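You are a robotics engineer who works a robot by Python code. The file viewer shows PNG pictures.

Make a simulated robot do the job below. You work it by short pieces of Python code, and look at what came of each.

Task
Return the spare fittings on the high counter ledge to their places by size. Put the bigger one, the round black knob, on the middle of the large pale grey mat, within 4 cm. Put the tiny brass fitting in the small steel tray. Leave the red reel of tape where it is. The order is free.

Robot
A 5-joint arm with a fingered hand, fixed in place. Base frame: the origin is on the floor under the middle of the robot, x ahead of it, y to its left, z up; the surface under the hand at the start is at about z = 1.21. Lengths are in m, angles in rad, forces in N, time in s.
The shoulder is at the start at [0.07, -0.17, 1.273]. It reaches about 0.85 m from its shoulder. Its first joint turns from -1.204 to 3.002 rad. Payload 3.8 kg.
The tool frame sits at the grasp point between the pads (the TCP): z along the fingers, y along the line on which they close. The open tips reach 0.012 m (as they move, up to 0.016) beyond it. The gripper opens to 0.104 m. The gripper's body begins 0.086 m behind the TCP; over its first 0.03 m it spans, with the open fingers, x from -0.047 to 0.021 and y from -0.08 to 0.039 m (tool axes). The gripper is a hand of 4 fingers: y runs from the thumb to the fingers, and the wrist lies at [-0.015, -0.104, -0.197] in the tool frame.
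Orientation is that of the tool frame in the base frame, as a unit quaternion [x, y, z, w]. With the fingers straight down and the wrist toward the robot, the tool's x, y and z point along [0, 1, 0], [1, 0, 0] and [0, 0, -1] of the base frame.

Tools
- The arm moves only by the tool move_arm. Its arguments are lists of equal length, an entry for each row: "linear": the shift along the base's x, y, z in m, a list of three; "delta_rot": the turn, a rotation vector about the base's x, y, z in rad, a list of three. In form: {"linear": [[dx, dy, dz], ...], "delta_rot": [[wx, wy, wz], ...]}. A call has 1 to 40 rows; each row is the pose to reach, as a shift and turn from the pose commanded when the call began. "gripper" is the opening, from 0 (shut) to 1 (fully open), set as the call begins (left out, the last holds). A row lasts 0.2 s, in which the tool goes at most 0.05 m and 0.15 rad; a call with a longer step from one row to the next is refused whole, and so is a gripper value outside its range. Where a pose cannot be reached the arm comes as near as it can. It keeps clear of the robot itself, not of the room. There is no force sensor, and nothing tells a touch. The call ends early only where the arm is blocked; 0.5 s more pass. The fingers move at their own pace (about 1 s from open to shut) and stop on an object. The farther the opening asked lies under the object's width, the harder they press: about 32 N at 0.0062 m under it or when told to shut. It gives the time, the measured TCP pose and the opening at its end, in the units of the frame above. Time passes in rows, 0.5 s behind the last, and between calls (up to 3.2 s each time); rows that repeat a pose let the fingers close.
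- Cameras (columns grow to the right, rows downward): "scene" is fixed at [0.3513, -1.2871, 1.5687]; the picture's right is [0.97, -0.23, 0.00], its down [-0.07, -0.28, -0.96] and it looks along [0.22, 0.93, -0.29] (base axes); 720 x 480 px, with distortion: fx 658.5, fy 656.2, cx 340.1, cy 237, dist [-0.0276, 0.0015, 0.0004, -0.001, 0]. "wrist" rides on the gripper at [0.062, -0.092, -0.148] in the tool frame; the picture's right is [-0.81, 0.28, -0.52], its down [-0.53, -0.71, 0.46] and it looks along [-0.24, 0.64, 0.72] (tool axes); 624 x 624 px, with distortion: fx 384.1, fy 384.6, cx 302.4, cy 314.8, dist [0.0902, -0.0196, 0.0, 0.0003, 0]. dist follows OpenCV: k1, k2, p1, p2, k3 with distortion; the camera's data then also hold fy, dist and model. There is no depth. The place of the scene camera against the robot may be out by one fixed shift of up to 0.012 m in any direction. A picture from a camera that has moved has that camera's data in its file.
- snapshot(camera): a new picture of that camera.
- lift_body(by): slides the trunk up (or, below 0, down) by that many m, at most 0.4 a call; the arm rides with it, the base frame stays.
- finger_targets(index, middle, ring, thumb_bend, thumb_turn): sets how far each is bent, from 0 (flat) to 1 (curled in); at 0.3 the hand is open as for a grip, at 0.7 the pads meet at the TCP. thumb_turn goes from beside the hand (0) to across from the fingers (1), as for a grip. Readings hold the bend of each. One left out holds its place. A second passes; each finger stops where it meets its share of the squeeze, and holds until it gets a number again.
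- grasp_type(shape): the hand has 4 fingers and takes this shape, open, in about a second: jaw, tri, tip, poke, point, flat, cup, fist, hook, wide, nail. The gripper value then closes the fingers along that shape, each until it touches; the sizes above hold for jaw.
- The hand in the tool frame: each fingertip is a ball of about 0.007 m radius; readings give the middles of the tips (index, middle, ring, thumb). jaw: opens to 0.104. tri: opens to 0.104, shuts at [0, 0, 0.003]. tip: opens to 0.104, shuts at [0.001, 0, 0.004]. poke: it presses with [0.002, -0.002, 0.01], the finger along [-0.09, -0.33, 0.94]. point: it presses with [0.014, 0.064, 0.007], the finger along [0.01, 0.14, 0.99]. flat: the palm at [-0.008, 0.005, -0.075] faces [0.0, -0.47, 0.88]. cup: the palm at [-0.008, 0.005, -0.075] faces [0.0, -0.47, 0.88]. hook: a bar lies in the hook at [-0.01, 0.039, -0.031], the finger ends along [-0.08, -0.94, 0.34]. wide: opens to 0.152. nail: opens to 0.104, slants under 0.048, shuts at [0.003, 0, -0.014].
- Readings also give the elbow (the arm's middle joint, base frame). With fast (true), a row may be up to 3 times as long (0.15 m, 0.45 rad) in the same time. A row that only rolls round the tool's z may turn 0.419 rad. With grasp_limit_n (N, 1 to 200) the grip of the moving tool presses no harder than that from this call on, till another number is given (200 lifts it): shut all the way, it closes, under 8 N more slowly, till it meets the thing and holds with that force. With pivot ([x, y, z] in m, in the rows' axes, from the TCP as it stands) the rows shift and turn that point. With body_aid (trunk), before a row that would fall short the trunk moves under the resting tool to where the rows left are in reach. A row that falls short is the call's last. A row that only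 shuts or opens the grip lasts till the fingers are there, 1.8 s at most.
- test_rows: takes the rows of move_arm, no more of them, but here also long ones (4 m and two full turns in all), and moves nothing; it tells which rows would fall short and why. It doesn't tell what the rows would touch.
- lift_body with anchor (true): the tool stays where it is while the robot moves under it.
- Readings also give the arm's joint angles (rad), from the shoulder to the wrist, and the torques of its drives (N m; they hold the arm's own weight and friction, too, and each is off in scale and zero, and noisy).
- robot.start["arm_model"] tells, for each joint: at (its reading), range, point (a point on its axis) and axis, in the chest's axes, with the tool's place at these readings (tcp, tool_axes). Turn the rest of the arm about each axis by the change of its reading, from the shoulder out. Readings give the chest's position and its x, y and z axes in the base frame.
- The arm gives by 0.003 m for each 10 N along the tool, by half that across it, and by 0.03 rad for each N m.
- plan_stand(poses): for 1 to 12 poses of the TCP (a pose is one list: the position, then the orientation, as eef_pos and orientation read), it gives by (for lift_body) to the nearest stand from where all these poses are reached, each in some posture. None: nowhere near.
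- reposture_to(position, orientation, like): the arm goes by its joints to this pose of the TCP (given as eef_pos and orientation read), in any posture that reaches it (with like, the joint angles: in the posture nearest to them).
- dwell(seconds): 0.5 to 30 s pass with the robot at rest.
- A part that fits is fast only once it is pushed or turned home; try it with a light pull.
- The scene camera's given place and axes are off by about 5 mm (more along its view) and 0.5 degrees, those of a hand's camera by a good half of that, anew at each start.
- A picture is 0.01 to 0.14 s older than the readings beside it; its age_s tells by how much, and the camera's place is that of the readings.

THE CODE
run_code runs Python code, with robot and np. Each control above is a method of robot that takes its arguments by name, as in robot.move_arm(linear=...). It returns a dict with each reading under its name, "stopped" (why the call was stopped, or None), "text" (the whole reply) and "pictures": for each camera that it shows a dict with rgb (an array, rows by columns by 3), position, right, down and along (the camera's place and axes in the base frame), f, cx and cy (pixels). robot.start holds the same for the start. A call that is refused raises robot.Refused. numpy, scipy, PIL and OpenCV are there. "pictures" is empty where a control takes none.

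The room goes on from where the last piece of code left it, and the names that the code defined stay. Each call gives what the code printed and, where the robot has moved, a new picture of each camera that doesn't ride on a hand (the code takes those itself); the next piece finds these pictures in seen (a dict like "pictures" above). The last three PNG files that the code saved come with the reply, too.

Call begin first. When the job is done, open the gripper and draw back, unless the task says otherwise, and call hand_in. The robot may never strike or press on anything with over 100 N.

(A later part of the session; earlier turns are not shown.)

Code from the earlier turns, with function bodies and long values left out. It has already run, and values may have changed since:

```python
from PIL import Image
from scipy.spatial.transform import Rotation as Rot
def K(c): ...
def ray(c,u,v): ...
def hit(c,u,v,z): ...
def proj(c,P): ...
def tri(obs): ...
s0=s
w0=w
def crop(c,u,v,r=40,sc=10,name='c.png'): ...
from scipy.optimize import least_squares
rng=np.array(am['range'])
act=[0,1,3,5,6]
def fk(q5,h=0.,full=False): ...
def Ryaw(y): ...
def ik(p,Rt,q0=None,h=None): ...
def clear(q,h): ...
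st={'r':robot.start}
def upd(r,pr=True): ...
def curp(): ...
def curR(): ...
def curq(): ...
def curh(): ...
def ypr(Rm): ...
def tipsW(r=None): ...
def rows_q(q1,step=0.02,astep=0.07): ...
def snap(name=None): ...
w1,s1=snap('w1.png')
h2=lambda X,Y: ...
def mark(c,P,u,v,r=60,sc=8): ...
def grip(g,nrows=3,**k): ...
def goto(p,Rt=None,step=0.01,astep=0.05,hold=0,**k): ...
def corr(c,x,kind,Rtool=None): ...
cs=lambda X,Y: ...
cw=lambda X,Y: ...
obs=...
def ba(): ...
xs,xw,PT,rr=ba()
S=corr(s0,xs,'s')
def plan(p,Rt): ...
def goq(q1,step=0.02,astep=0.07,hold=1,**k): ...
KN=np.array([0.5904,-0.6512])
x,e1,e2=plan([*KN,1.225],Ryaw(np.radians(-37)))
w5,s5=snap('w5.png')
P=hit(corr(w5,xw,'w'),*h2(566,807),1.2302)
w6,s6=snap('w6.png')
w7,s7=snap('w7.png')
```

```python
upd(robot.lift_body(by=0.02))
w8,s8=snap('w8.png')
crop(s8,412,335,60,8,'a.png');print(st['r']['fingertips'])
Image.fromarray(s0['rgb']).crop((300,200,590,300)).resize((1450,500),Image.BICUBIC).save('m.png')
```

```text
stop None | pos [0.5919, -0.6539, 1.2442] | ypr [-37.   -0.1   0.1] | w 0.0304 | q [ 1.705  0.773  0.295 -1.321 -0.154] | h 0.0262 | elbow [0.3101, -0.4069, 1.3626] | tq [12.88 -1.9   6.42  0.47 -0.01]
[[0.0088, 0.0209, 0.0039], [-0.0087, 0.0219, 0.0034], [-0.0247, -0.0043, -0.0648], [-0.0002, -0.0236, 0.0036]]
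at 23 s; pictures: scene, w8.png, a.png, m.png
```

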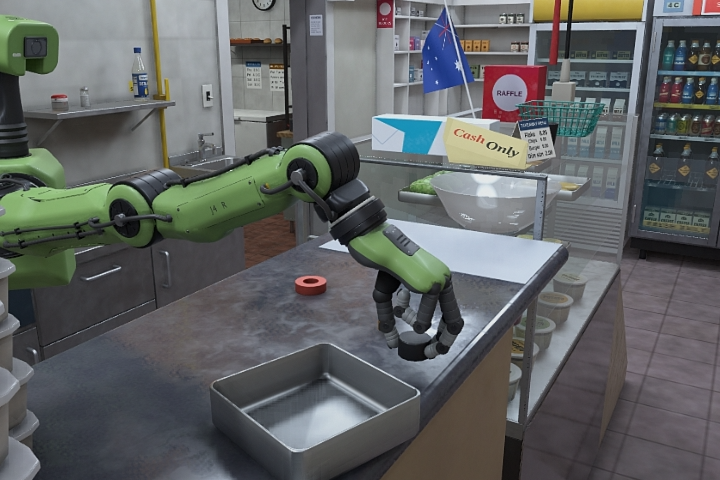

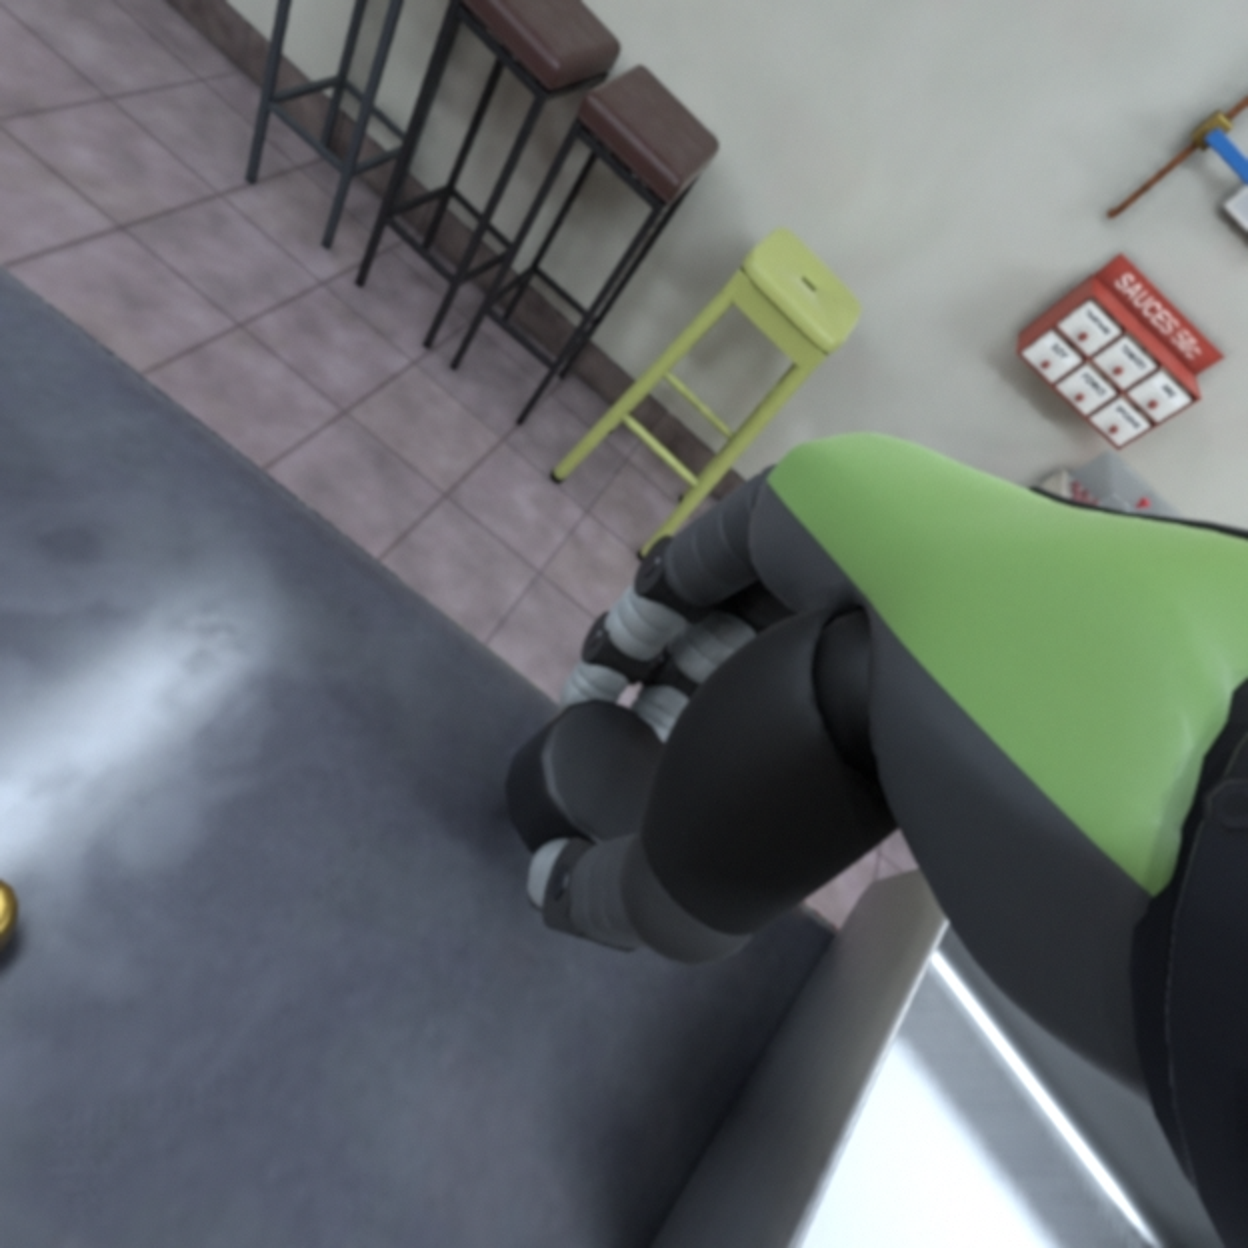

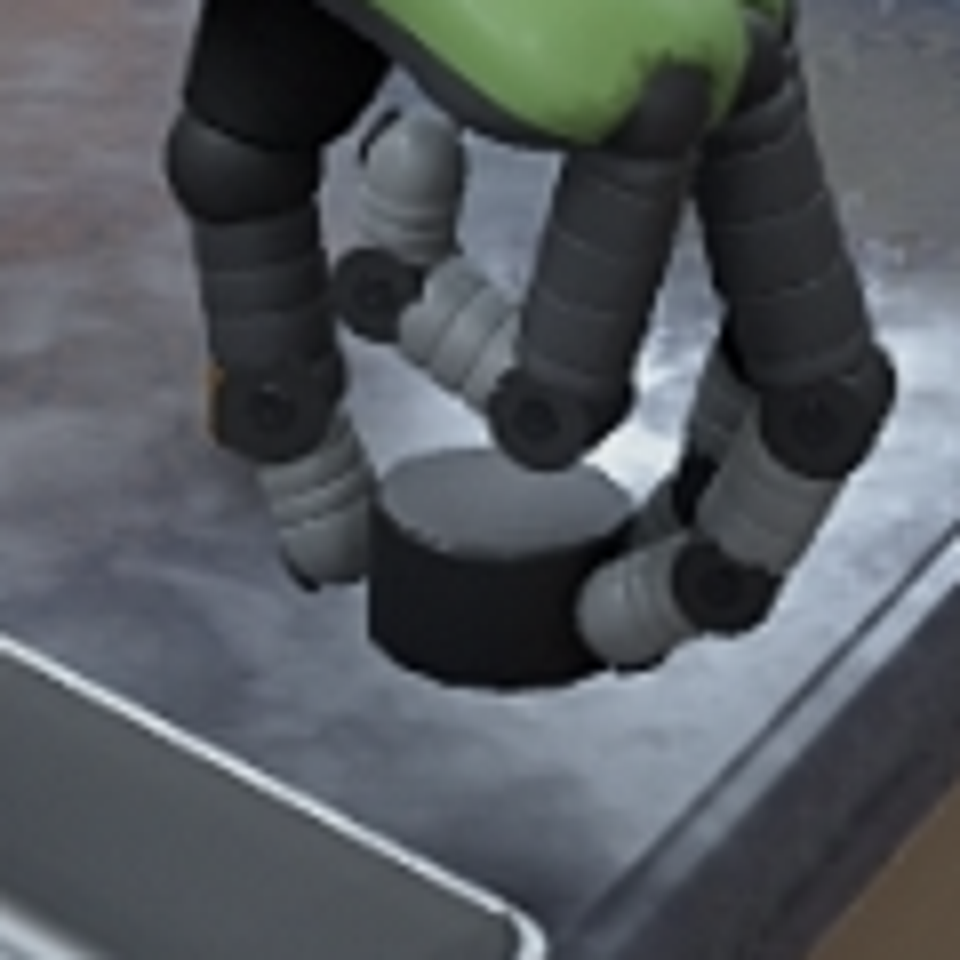

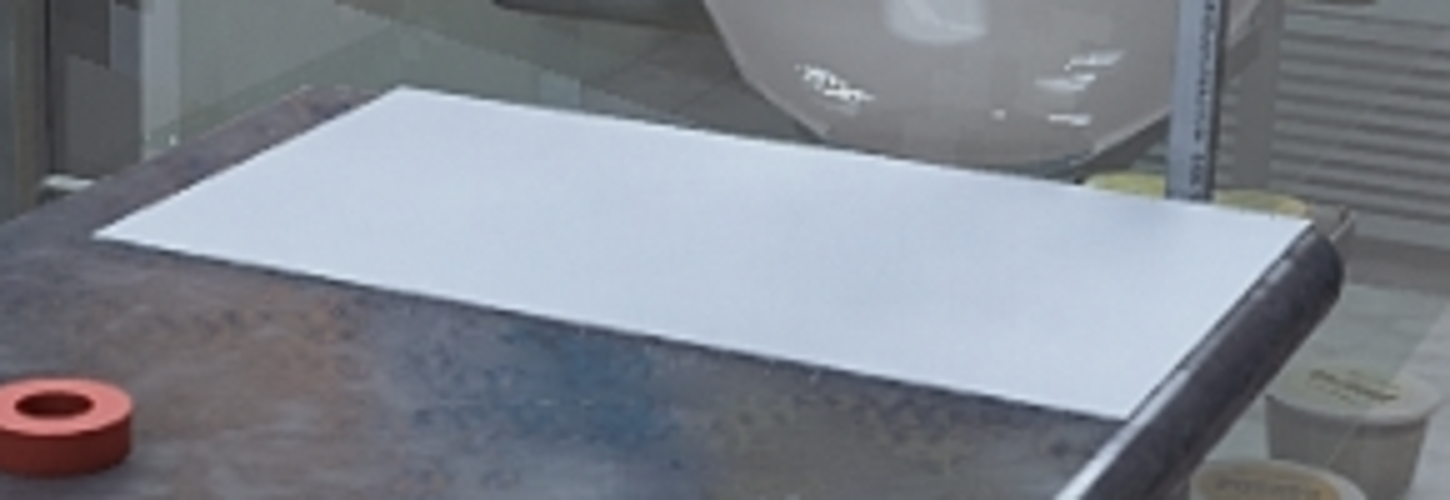

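```python
mc=[(300+X/5-.5,200+Y/5-.5) for X,Y in [(92,236),(402,86),(1313,222),(1126,419)]]
M=np.array([hit(S,u,v,1.213) for u,v in mc]);print(M,M.mean(0),np.linalg.norm(M-np.roll(M,1,0),axis=1))
MC=M.mean(0)
# display case rail
print('rail',tri([(corr(w1,xw,'w'),*h2(272,97)),(S,547,176)]))
for dx in (0,-0.01,-0.02):
  for y in (-8,-6,-4,-2,0):
    x,e1,e2=plan([MC[0]+dx,MC[1],1.227],Ryaw(np.radians(y)));print(dx,y,x,round(e1,4),round(e2,3),clear(x[:5],x[5])[0].round(3))
```

```text
[[ 0.5812 -0.169   1.213 ]
 [ 0.7535  0.0103  1.213 ]
 [ 1.0215 -0.2628  1.213 ]
 [ 0.8514 -0.4342  1.213 ]] [ 0.8019 -0.2139  1.213 ] [0.3786 0.2487 0.3826 0.2414]
rail (array([ 1.0089, -0.2098,  1.3293]), [0.0022, 0.0022])
0 -8 [ 1.3902  0.0806  0.2938 -1.0332  0.0583  0.1795] 0.0017 0.026 0.213
0 -6 [ 1.4393  0.0791  0.2382 -1.0279  0.028   0.1652] 0.001 0.009 0.214
0 -4 [ 1.526   0.0783  0.1478 -1.0229 -0.0043  0.1369] 0.0011 0.01 0.215
0 -2 [ 1.5693  0.077   0.1053 -1.0205 -0.0334  0.1219] 0.002 0.027 0.215
0 0 [ 1.5926  0.0752  0.083  -1.0193 -0.0612  0.1138] 0.0028 0.046 0.215
-0.01 -8 [ 1.2526  0.0801  0.4757 -1.0833  0.0668  0.2135] 0.0008 0.018 0.204
-0.01 -6 [ 1.2958  0.0789  0.5124 -1.1637  0.0361  0.1768] 0.0 0.0 0.186
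-0.01 -4 [ 1.6812  0.0819  0.0938 -1.129  -0.0144  0.0565] 0.0 0.0 0.194
-0.01 -2 [ 1.7021  0.0803  0.0349 -1.089  -0.0421  0.0603] 0.0007 0.019 0.203
-0.01 0 [ 1.707   0.0783  0.0349 -1.0926 -0.0687  0.0573] 0.0014 0.039 0.202
-0.02 -8 [ 1.1729  0.0811  0.6423 -1.1714  0.0715  0.215 ] 0.0006 0.014 0.186
-0.02 -6 [ 1.3381  0.0816  0.6608 -1.3543  0.0318  0.1098] 0.0 0.0 0.14
-0.02 -4 [ 1.6851  0.0825  0.2703 -1.3095 -0.0151  0.0047] 0.0 0.0 0.151
-0.02 -2 [ 1.7835  0.0824  0.0349 -1.1714 -0.0469  0.0107] 0.0004 0.014 0.185
-0.02 0 [ 1.7851  0.0804  0.0349 -1.1723 -0.0733  0.0098] 0.001 0.034 0.185
at 23 s; pictures: none, as the robot has not moved
```

```python
for y in (-6,-5.5,-5,-4.5,-4):
    x,e1,e2=plan([0.792,-0.217,1.227],Ryaw(np.radians(y)));print(y,x,round(e1,4),round(e2,3))
x,e1,e2=plan([0.792,-0.217,1.227],Ryaw(np.radians(-5)))
upd(robot.lift_body(by=0.17-curh()))
L,D=rows_q(x[:5],0.02,0.05);print(len(L));print((curp()+np.array(L))[::3])
print(robot.test_rows(linear=L,delta_rot=D)['text'])
```

```text
-6 [ 1.3723  0.084   0.5088 -1.2364  0.028   0.1306] 0.0 0.0
-5.5 [ 1.4687  0.0846  0.4435 -1.2671  0.0149  0.0894] 0.0 0.0
-5 [ 1.5541  0.085   0.3441 -1.2527  0.0029  0.0644] 0.0 0.0
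-4.5 [ 1.6348  0.0856  0.2066 -1.1955 -0.0085  0.0532] 0.0 0.0
-4 [ 1.6926  0.0864  0.0349 -1.0813 -0.0188  0.0662] 0.0001 0.001
stop None | pos [0.5919, -0.6535, 1.3883] | ypr [-37.    0.2  -0.1] | w 0.0298 | q [ 1.698  0.773  0.298 -1.323 -0.152] | h 0.1726 | elbow [0.3086, -0.4059, 1.5068] | tq [13.32 -0.99  6.53  0.46  0.  ]
26
[[ 0.6048 -0.6403  1.3879]
 [ 0.6414 -0.5985  1.3858]
 [ 0.6746 -0.5536  1.3821]
 [ 0.7043 -0.5059  1.3772]
 [ 0.7302 -0.4556  1.371 ]
 [ 0.7519 -0.4032  1.3639]
 [ 0.7694 -0.3488  1.356 ]
 [ 0.7823 -0.2929  1.3475]
 [ 0.7907 -0.2358  1.3386]]
every row is in reach
fingertips at the last pose, as now bent (base frame): [[0.813, -0.21, 1.332], [0.813, -0.228, 1.333], [0.785, -0.241, 1.401], [0.768, -0.215, 1.333]]
at 26 s; pictures: scene
```

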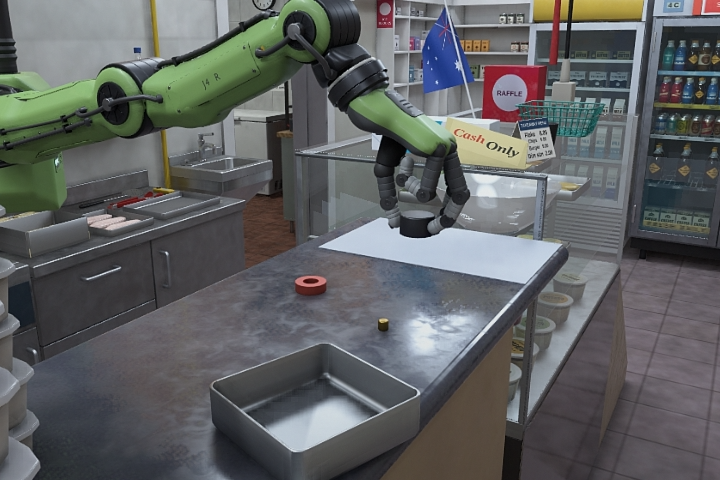

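```python
upd(robot.move_arm(linear=L+[L[-1]],delta_rot=D+[D[-1]]))
w9,s9=snap('w9.png');print(st['r']['fingertips'])
```

```text
stop None | pos [0.7909, -0.2172, 1.3376] | ypr [-5.1 -0.2  0.1] | w 0.0308 | q [ 1.548  0.086  0.367 -1.262  0.003] | h 0.1708 | elbow [0.4083, -0.1965, 1.4673] | tq [19.41  0.08  6.03  0.67  0.02]
[[0.0079, 0.021, 0.0043], [-0.0087, 0.0219, 0.0034], [-0.0255, -0.0044, -0.0652], [-0.0002, -0.0236, 0.0036]]
at 32 s; pictures: scene, w9.png
```

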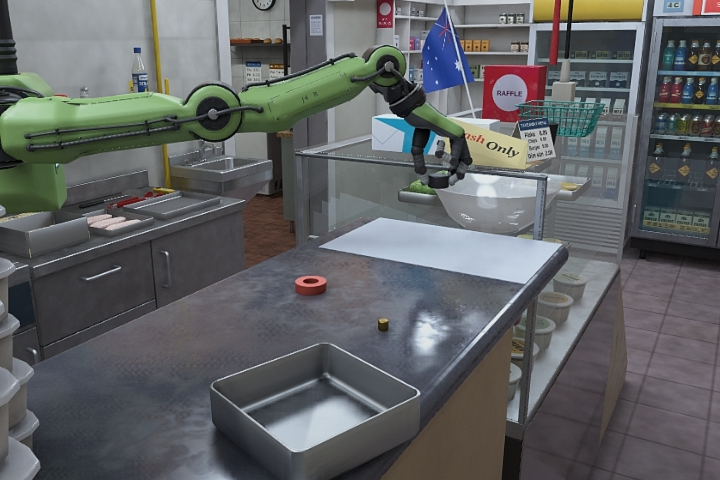

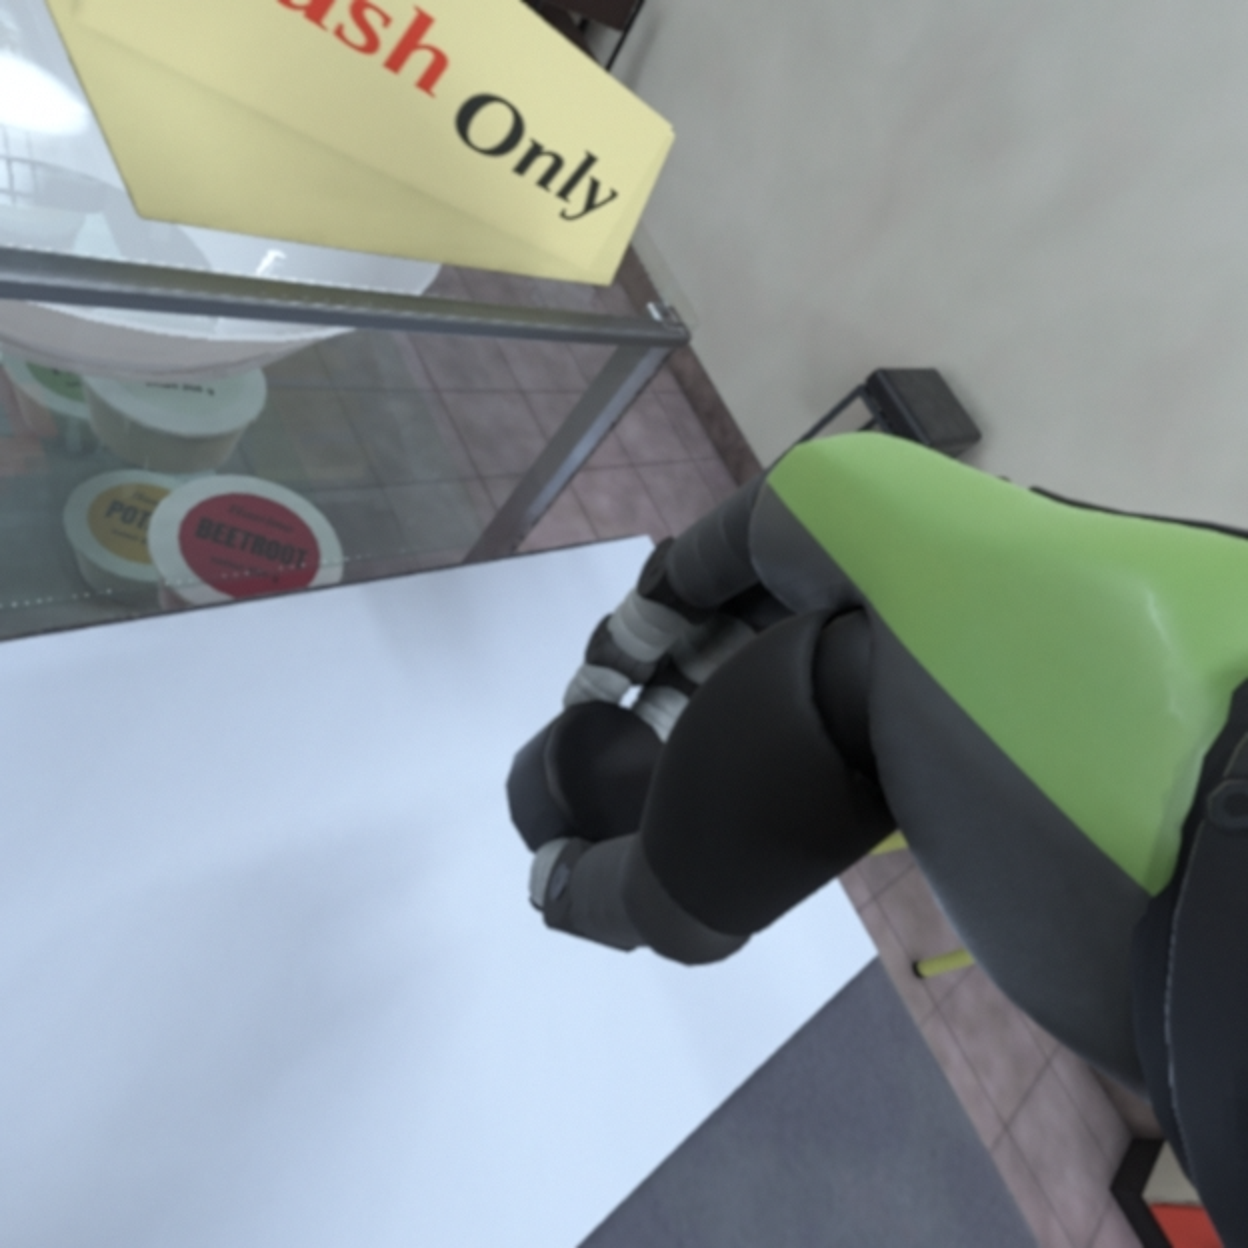

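```python
obs['m4']=[('w',w1,h2(402,493)),('w',w0,(227,198)),('s',s0,mc[3]),('w',w9,h2(879,955))]
obs['m3']=[('w',w1,h2(320,268)),('w',w0,(177,73)),('s',s0,mc[2]),('w',w9,h2(649,534))]
obs['knob'].append(('w',w5,h2(566,807)))
xs,xw,PT,rr=ba();S=corr(s0,xs,'s')
zm=(PT['m3'][2]+PT['m4'][2])/2
M=np.array([hit(S,u,v,zm) for u,v in mc]);print(M,M.mean(0))
upd(robot.lift_body(by=1.238-curp()[2]))
w10,s10=snap('w10.png');crop(s10,440,230,45,10,'a.png');
```

```text
s [ 0.0031 -0.0008 -0.0033  0.005   0.0061  0.0095] w [-0.0004 -0.0011 -0.0022  0.0022 -0.0017 -0.0036] cost 10.69575115177805
knob [ 0.5897 -0.6512  1.23  ] [0.0006 0.0008 0.0011]
brass [ 0.5899 -0.5373  1.2228] [0.001  0.0012 0.0014]
m4 [ 0.848  -0.4382  1.2128] [0.0011 0.0015 0.0016]
m3 [ 1.0178 -0.269   1.213 ] [0.0022 0.0016 0.0023]
[[ 0.5803 -0.171   1.2129]
 [ 0.7513  0.0046  1.2129]
 [ 1.0165 -0.2696  1.2129]
 [ 0.8488 -0.4376  1.2129]] [ 0.7992 -0.2184  1.2129]
stop None | pos [0.7906, -0.2164, 1.238] | ypr [-5.1 -0.2  0. ] | w 0.0308 | q [ 1.538  0.086  0.38  -1.267  0.005] | h 0.0754 | elbow [0.4078, -0.1975, 1.3661] | tq [18.41  0.97  6.25  0.62 -0.01]
at 33 s; pictures: scene, w10.png, a.png
```

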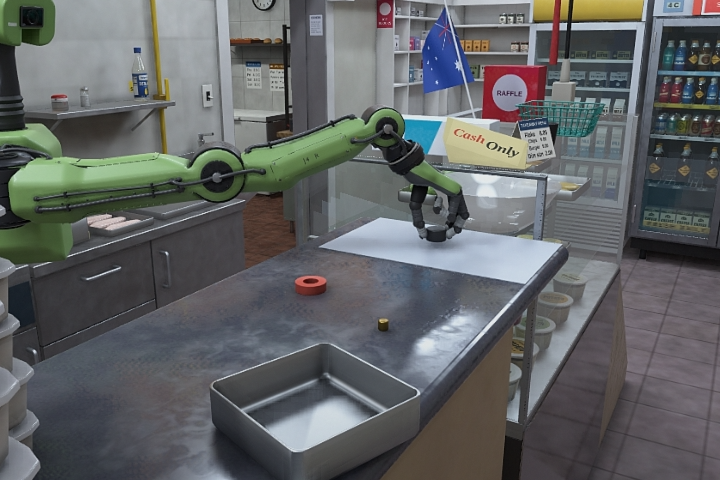

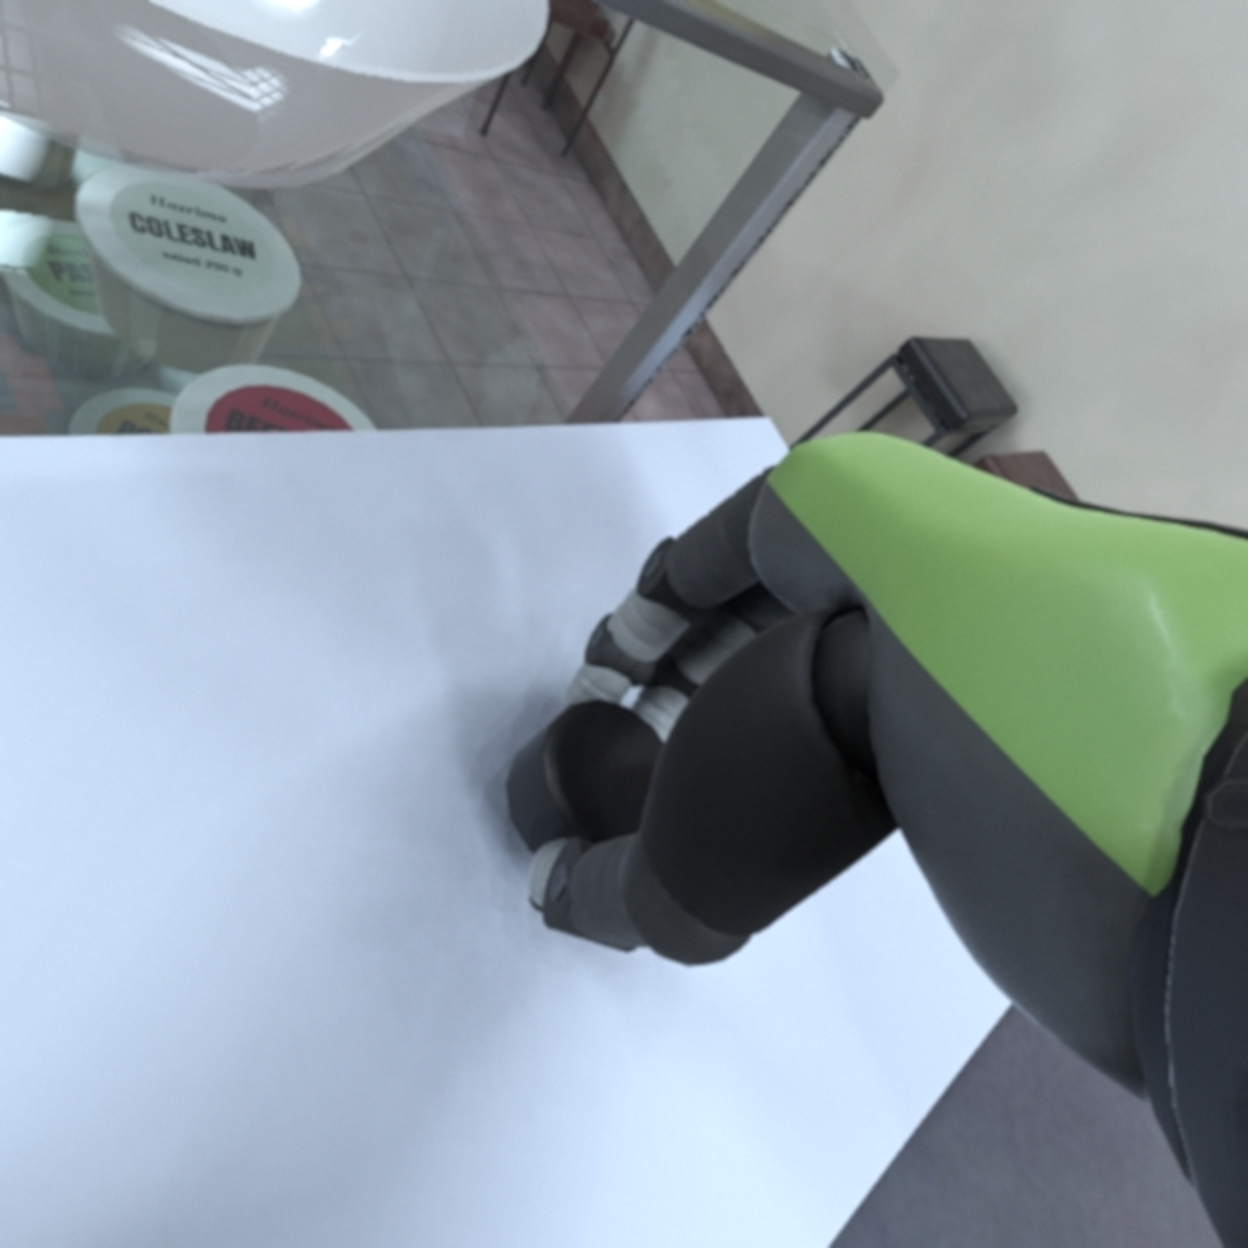

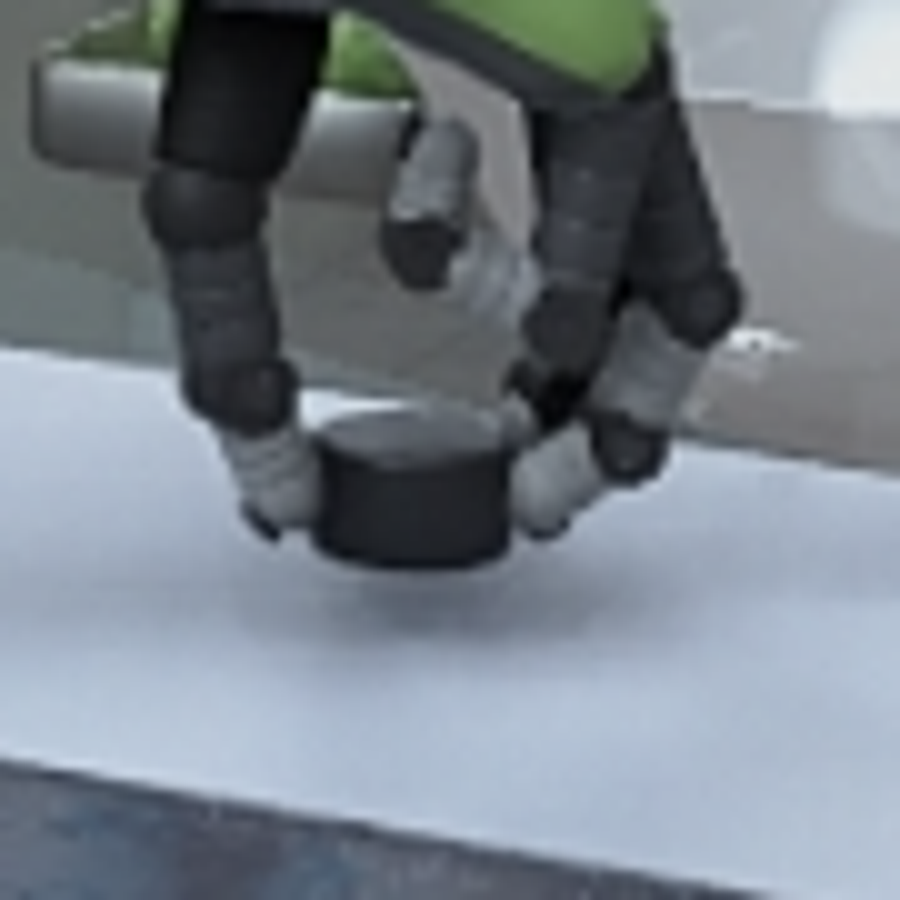

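```python
upd(robot.lift_body(by=1.2285-curp()[2]))
upd(robot.lift_body(by=-0.002))
w11,s11=snap('w11.png');crop(s11,440,230,45,10,'a.png');print(st['r']['fingertips'])
```

```text
stop None | pos [0.7902, -0.2165, 1.2276] | ypr [-5.1 -0.2  0.1] | w 0.0309 | q [ 1.559  0.086  0.349 -1.258  0.003] | h 0.0591 | elbow [0.4097, -0.1982, 1.3581] | tq [17.58  0.94  5.93  0.52  0.  ]
stop None | pos [0.79, -0.2165, 1.2276] | ypr [-5.1 -0.3  0. ] | w 0.0296 | q [ 1.55   0.086  0.365 -1.265  0.003] | h 0.0593 | elbow [0.4096, -0.199, 1.3554] | tq [17.19  0.88  4.77  0.25 -0.04]
[[0.0087, 0.0209, 0.0042], [-0.0087, 0.0219, 0.0034], [-0.0255, -0.0044, -0.0652], [-0.0002, -0.0236, 0.0036]]
at 35 s; pictures: scene, w11.png, a.png
```

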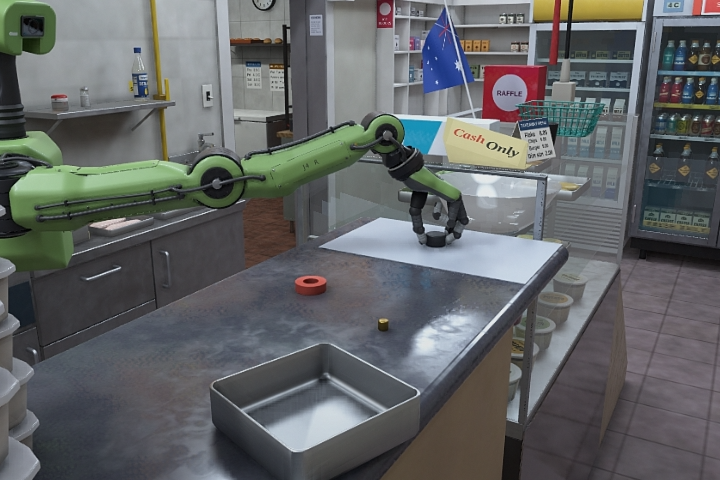

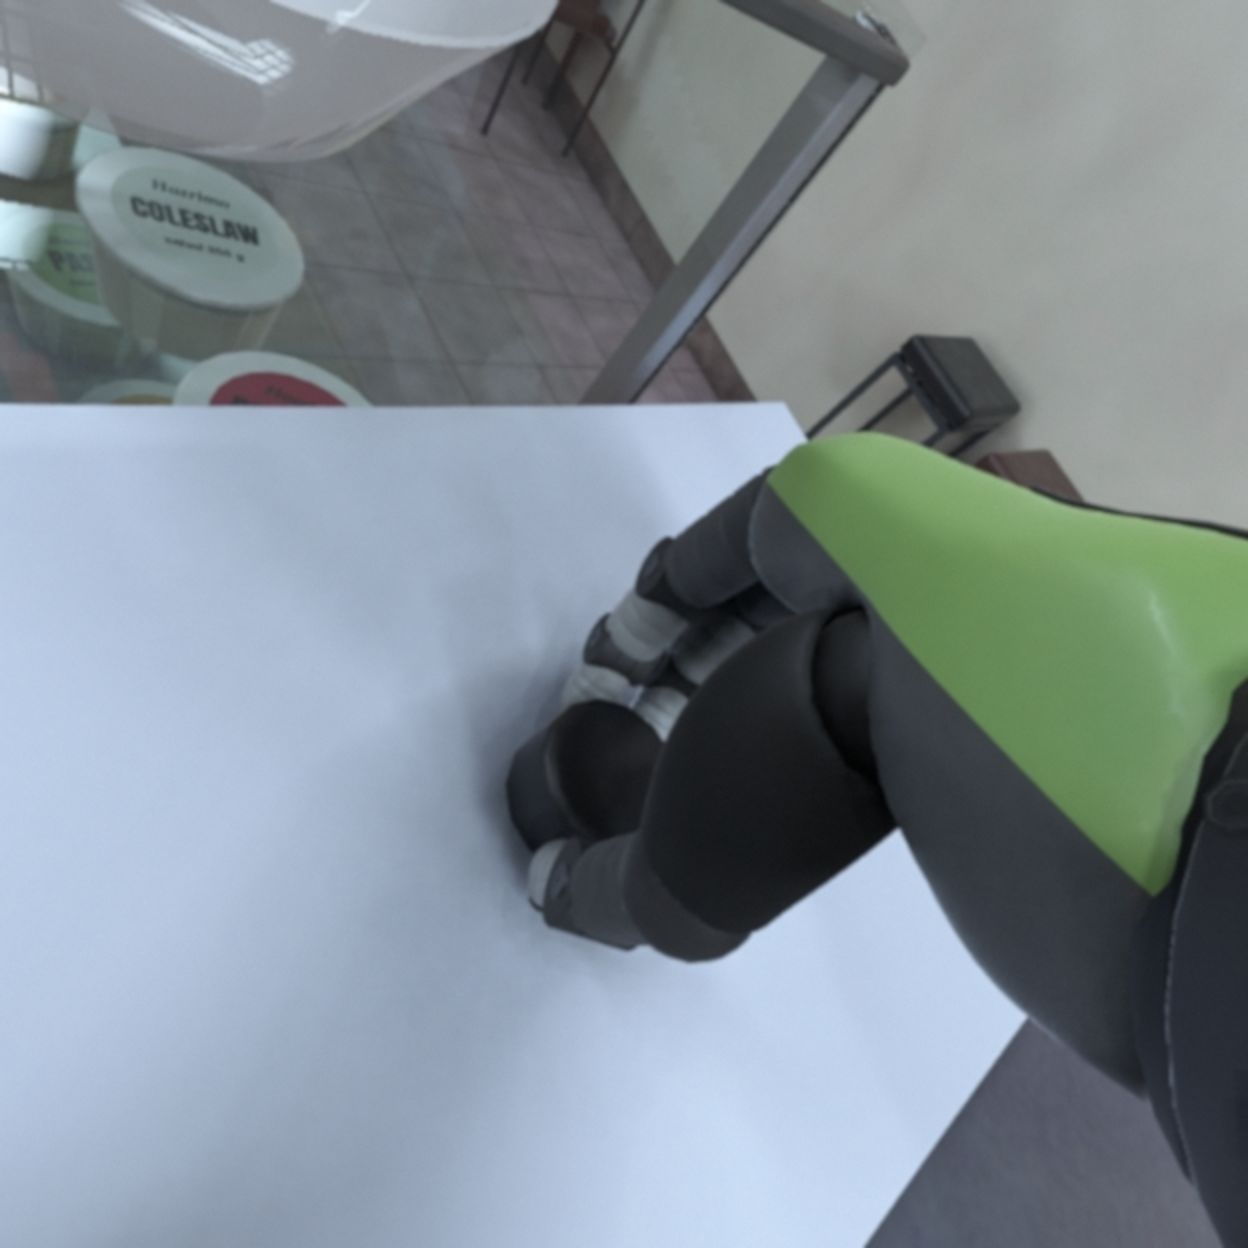

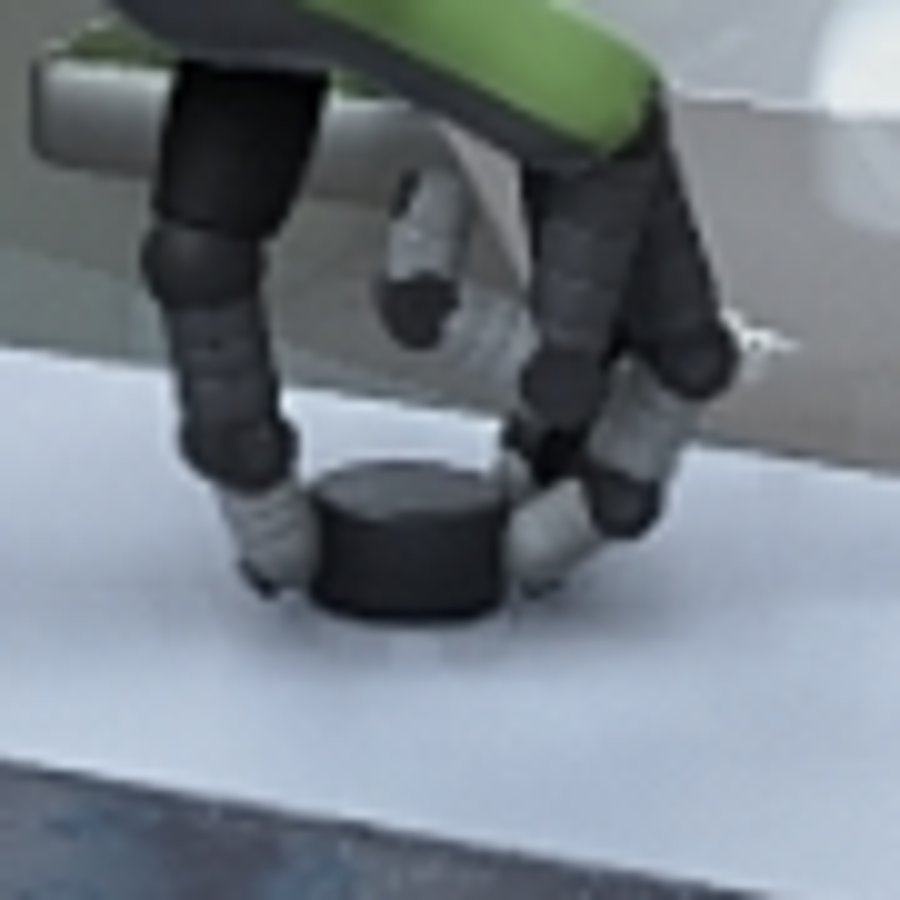

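```python
grip(0.45,3);grip(0.65,3)
upd(robot.lift_body(by=0.11))
w12,s12=snap('w12.png');crop(s12,440,230,45,10,'a.png');
```

```text
0.45 w 0.0467 tips [[0.0094, 0.0299, 0.0042], [-0.0093, 0.031, 0.0035], [-0.0249, -0.0062, -0.0562], [-0.0006, -0.0312, 0.003]] [0.52, 0.52, 0.95, 0.52, 1.0] [0.7902, -0.2166, 1.2257]
0.65 w 0.0667 tips [[0.0087, 0.0401, 0.0042], [-0.0087, 0.0401, 0.0034], [-0.0248, -0.0068, -0.0544], [0.0, -0.0421, 0.0024]] [0.44, 0.44, 0.95, 0.44, 0.99] [0.7902, -0.2166, 1.2257]
stop None | pos [0.7922, -0.2172, 1.3346] | ypr [-5.1 -0.2  0. ] | w 0.0667 | q [ 1.546  0.086  0.365 -1.262  0.003] | h 0.1704 | elbow [0.4082, -0.1985, 1.4619] | tq [19.23  1.11  5.96  0.52 -0.05]
at 40 s; pictures: scene, w12.png, a.png
```

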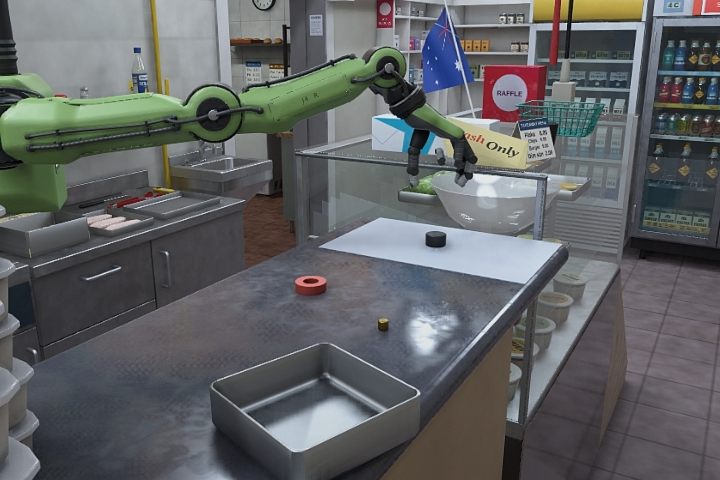

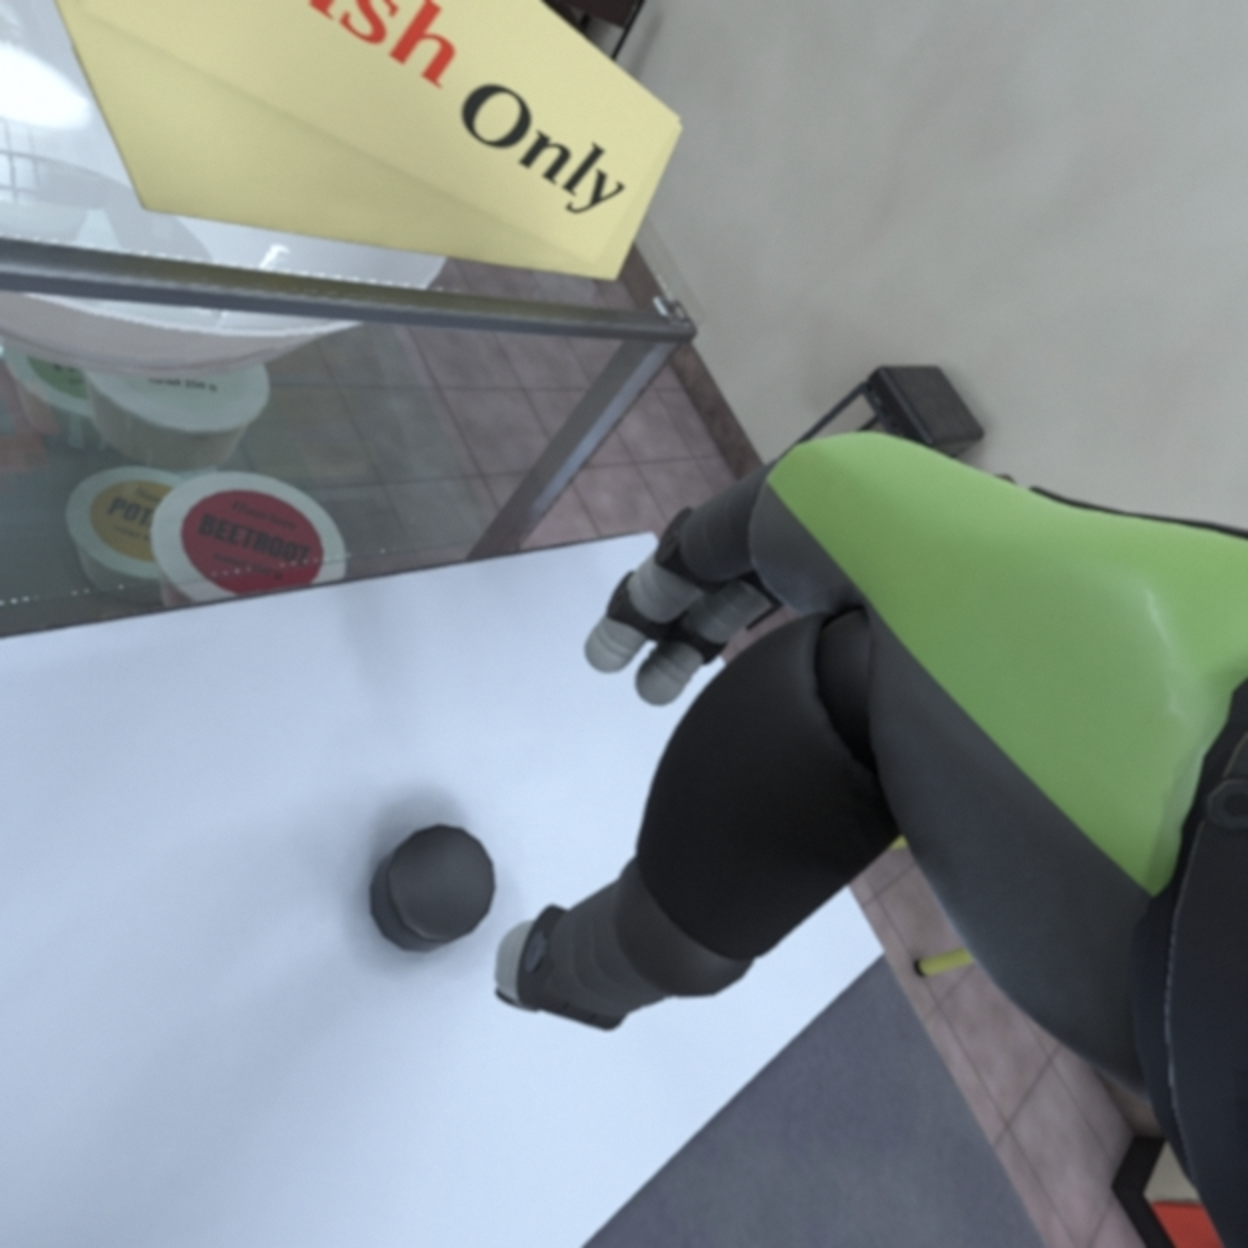

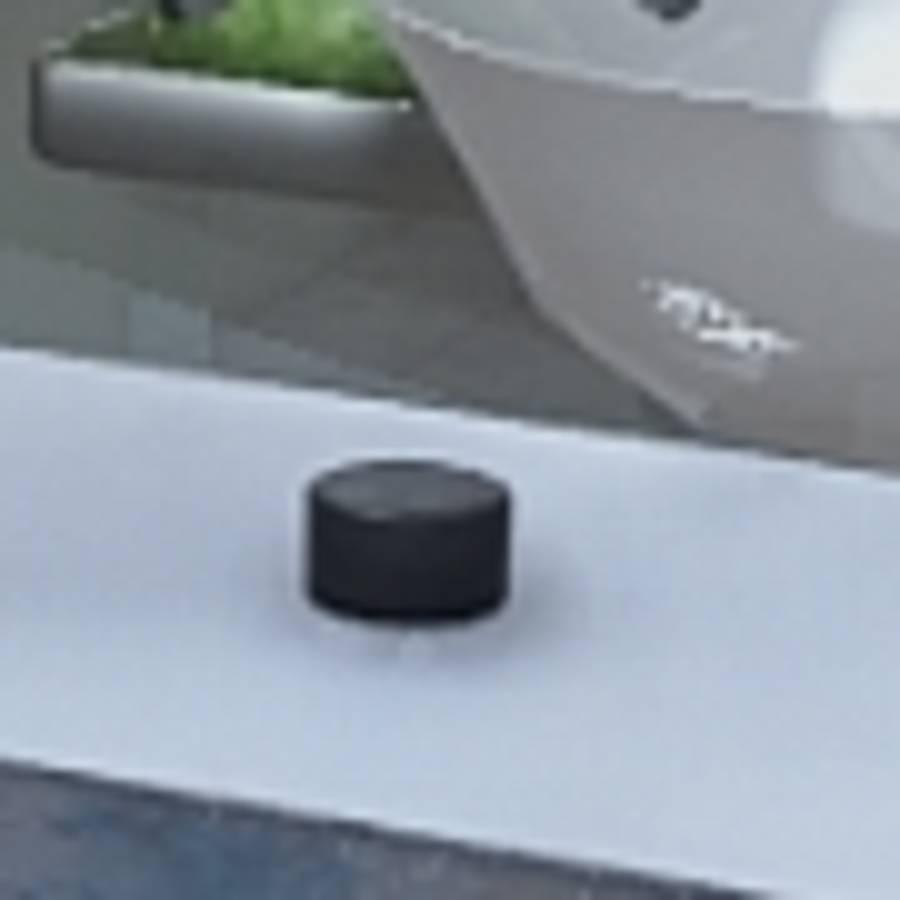

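```python
print('knob now',tri([(corr(w12,xw,'w'),*h2(441,883)),(S,395+41-.5,185+49-.5)]))
BR=np.array([0.590,-0.5373,1.222])
def Rt3(y,ty=0,tx=0): return Ryaw(np.radians(y))@Rot.from_euler('yx',[ty,tx],degrees=True).as_matrix()
for tx in (0,-5,-10,5):
  for ty in (-10,-5,0,5,10):
    out=[]
    for y in range(-90,20,5):
        x,e1,e2=ik(BR,Rt3(y,ty,tx),np.array([1.6,0.65,0.6,-1.6,0]))
        if e1<0.0005 and e2<0.005:
            c=clear(x[:5],x[5])[0]
            if c>0.07: out.append((y,round(float(c),3),round(float(x[5]),3),round(float(x[2]),2)))
    print('tx',tx,'ty',ty,out)
```

```text
knob now (array([ 0.7898, -0.2155,  1.2348]), [0.0002, 0.0002])
tx 0 ty -10 [(-50, 0.108, 0.215, 1.2), (5, 0.077, -0.158, 0.17)]
tx 0 ty -5 [(0, 0.091, -0.144, 0.1)]
tx 0 ty 0 [(-65, 0.071, 0.156, 1.25), (-10, 0.073, -0.149, 0.22), (-5, 0.102, -0.133, 0.03)]
tx 0 ty 5 [(-15, 0.081, -0.147, 0.15)]
tx 0 ty 10 [(-80, 0.072, 0.169, 1.31), (-20, 0.086, -0.149, 0.1)]
tx -5 ty -10 [(5, 0.076, -0.186, 0.08)]
tx -5 ty -5 [(0, 0.085, -0.174, 0.04)]
tx -5 ty 0 []
tx -5 ty 5 []
tx -5 ty 10 []
tx -10 ty -10 []
tx -10 ty -5 []
tx -10 ty 0 []
tx -10 ty 5 []
tx -10 ty 10 []
tx 5 ty -10 [(-50, 0.093, 0.165, 1.12), (5, 0.083, -0.126, 0.23), (10, 0.11, -0.114, 0.06)]
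tx 5 ty -5 [(-60, 0.101, 0.178, 1.11), (-5, 0.077, -0.117, 0.3), (0, 0.101, -0.11, 0.15)]
tx 5 ty 0 [(-70, 0.106, 0.19, 1.12), (-10, 0.091, -0.11, 0.22), (-5, 0.12, -0.094, 0.04)]
tx 5 ty 5 [(-80, 0.118, 0.215, 1.14), (-20, 0.077, -0.117, 0.29), (-15, 0.103, -0.106, 0.13)]
tx 5 ty 10 [(-85, 0.073, 0.152, 1.22), (-25, 0.081, -0.123, 0.23), (-20, 0.112, -0.106, 0.05)]
at 40 s; pictures: none, as the robot has not moved
```

```python
def ikh(p,h,ty=0,tx=0,q0=None,y0=-60):
    q0=curq() if q0 is None else q0
    def f(x):
        pp,RR=fk(x[:5],h)
        return np.r_[(pp-p),0.2*Rot.from_matrix(RR@Rt3(x[5],ty,tx).T).as_rotvec()]
    r=least_squares(f,np.r_[q0,y0],bounds=(np.r_[rng[act,0],-120],np.r_[rng[act,1],60]),x_scale=[1,1,1,1,1,50])
    return r.x[:5],r.x[5],np.linalg.norm(r.fun)
qg=np.array([0.9,0.68,1.25,-1.75,0.7])
for ty,tx in [(0,0),(-4,0),(0,2),(-4,2)]:
    for z in (1.222,1.25,1.30,1.34):
        q,y,er=ikh(np.r_[BR[:2],z],0.205,ty,tx,qg);print(ty,tx,z,q,round(y,1),round(er,4),clear(q,0.205))
```

```text
0 0 1.222 [ 0.7869  0.6419  1.2229 -1.628   0.7794] -66.2 0.0 (np.float64(0.10155259974987514), array([ 0.2824, -0.3733,  1.3081]))
0 0 1.25 [ 0.8346  0.6508  1.2408 -1.6804  0.7428] -65.7 0.0 (np.float64(0.11147527131273115), array([ 0.2889, -0.3757,  1.3197]))
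0 0 1.3 [ 0.9312  0.6626  1.2549 -1.7575  0.6568] -63.7 0.0 (np.float64(0.13340581680923164), array([ 0.3013, -0.3788,  1.3431]))
0 0 1.34 [ 1.0192  0.6679  1.2488 -1.8046  0.5701] -61.0 0.0 (np.float64(0.15464005907823045), array([ 0.3114, -0.3803,  1.3646]))
-4 0 1.222 [ 0.796   0.637   1.2113 -1.6127  0.6442] -59.7 0.0 (np.float64(0.10259299181092855), array([ 0.2846, -0.3719,  1.3093]))
-4 0 1.25 [ 0.8436  0.6456  1.2292 -1.6653  0.6081] -59.2 0.0 (np.float64(0.11262542253062227), array([ 0.2912, -0.3742,  1.3209]))
-4 0 1.3 [ 0.94    0.6569  1.2432 -1.743   0.5233] -57.2 0.0 (np.float64(0.13470790597301918), array([ 0.3035, -0.3773,  1.3444]))
-4 0 1.34 [ 1.0277  0.6618  1.2372 -1.7908  0.438 ] -54.6 0.0 (np.float64(0.15603499199187773), array([ 0.3135, -0.3786,  1.366 ]))
0 2 1.222 [ 0.8185  0.637   1.1789 -1.6463  0.7881] -67.9 0.0 (np.float64(0.10675396961905508), array([ 0.2884, -0.3719,  1.3142]))
0 2 1.25 [ 0.8654  0.646   1.1972 -1.6972  0.749 ] -67.1 0.0 (np.float64(0.11712516685787977), array([ 0.2945, -0.3744,  1.3259]))
0 2 1.3 [ 0.9609  0.6581  1.2114 -1.7714  0.6577] -64.7 0.0 (np.float64(0.13966734267762637), array([ 0.306 , -0.3776,  1.3495]))
0 2 1.34 [ 1.0485  0.6636  1.2046 -1.8161  0.566 ] -61.6 0.0 (np.float64(0.16131865889974306), array([ 0.3155, -0.3791,  1.3713]))
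-4 2 1.222 [ 0.8284  0.632   1.1658 -1.6294  0.645 ] -61.0 0.0 (np.float64(0.10805584311028657), array([ 0.2908, -0.3706,  1.3157]))
-4 2 1.25 [ 0.8751  0.6407  1.1841 -1.6806  0.6065] -60.3 0.0 (np.float64(0.11852353358570768), array([ 0.2968, -0.3729,  1.3274]))
-4 2 1.3 [ 0.9703  0.6522  1.1983 -1.7555  0.5166] -57.9 0.0 (np.float64(0.14119917392398298), array([ 0.3082, -0.376 ,  1.3511]))
-4 2 1.34 [ 1.0576  0.6572  1.1916 -1.8011  0.4266] -54.9 0.0 (np.float64(0.16292878039326908), array([ 0.3176, -0.3774,  1.3729]))
at 40 s; pictures: none, as the robot has not moved
```

```python
upd(robot.lift_body(by=0.205-curh()))
q,y,er=ikh(np.r_[BR[:2],1.32],curh(),0,0,qg)
L,D=rows_q(q,0.02,0.06);print(len(L));P=curp()+np.array(L);print(P[::3],P[:,2].min())
print(min(clear(curq()+(q-curq())*t,curh())[0] for t in np.linspace(0,1,20)))
t=robot.test_rows(linear=L,delta_rot=D);print(t['text'])
if 'every row is in reach' in t['text'] and P[:,2].min()>1.30:
    upd(robot.move_arm(linear=L+[L[-1]],delta_rot=D+[D[-1]]))
    w13,s13=snap('w13.png')
```

```text
stop None | pos [0.7916, -0.2168, 1.37] | ypr [-5.1 -0.2  0.1] | w 0.0667 | q [ 1.546  0.086  0.365 -1.262  0.005] | h 0.2044 | elbow [0.4084, -0.198, 1.5016] | tq [18.93  0.91  6.32  0.48 -0.06]
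22
[[ 0.7882 -0.2349  1.3646]
 [ 0.7737 -0.2887  1.3491]
 [ 0.7532 -0.3406  1.3356]
 [ 0.7274 -0.3895  1.325 ]
 [ 0.6972 -0.4344  1.3179]
 [ 0.6638 -0.4743  1.3148]
 [ 0.6281 -0.5087  1.3157]
 [ 0.5916 -0.537   1.3205]] 1.3146077341345785
0.14333787509763626
every row is in reach
fingertips at the last pose, as now bent (base frame): [[0.617, -0.569, 1.316], [0.602, -0.577, 1.316], [0.566, -0.543, 1.375], [0.571, -0.5, 1.317]]
stop None | pos [0.5904, -0.536, 1.3202] | ypr [-62.1   0.1  -0.1] | w 0.0667 | q [ 0.977  0.665  1.255 -1.787  0.607] | h 0.2051 | elbow [0.3105, -0.3798, 1.356] | tq [13.02  7.85  5.25  0.4  -0.07]
at 45 s; pictures: scene, w13.png
```

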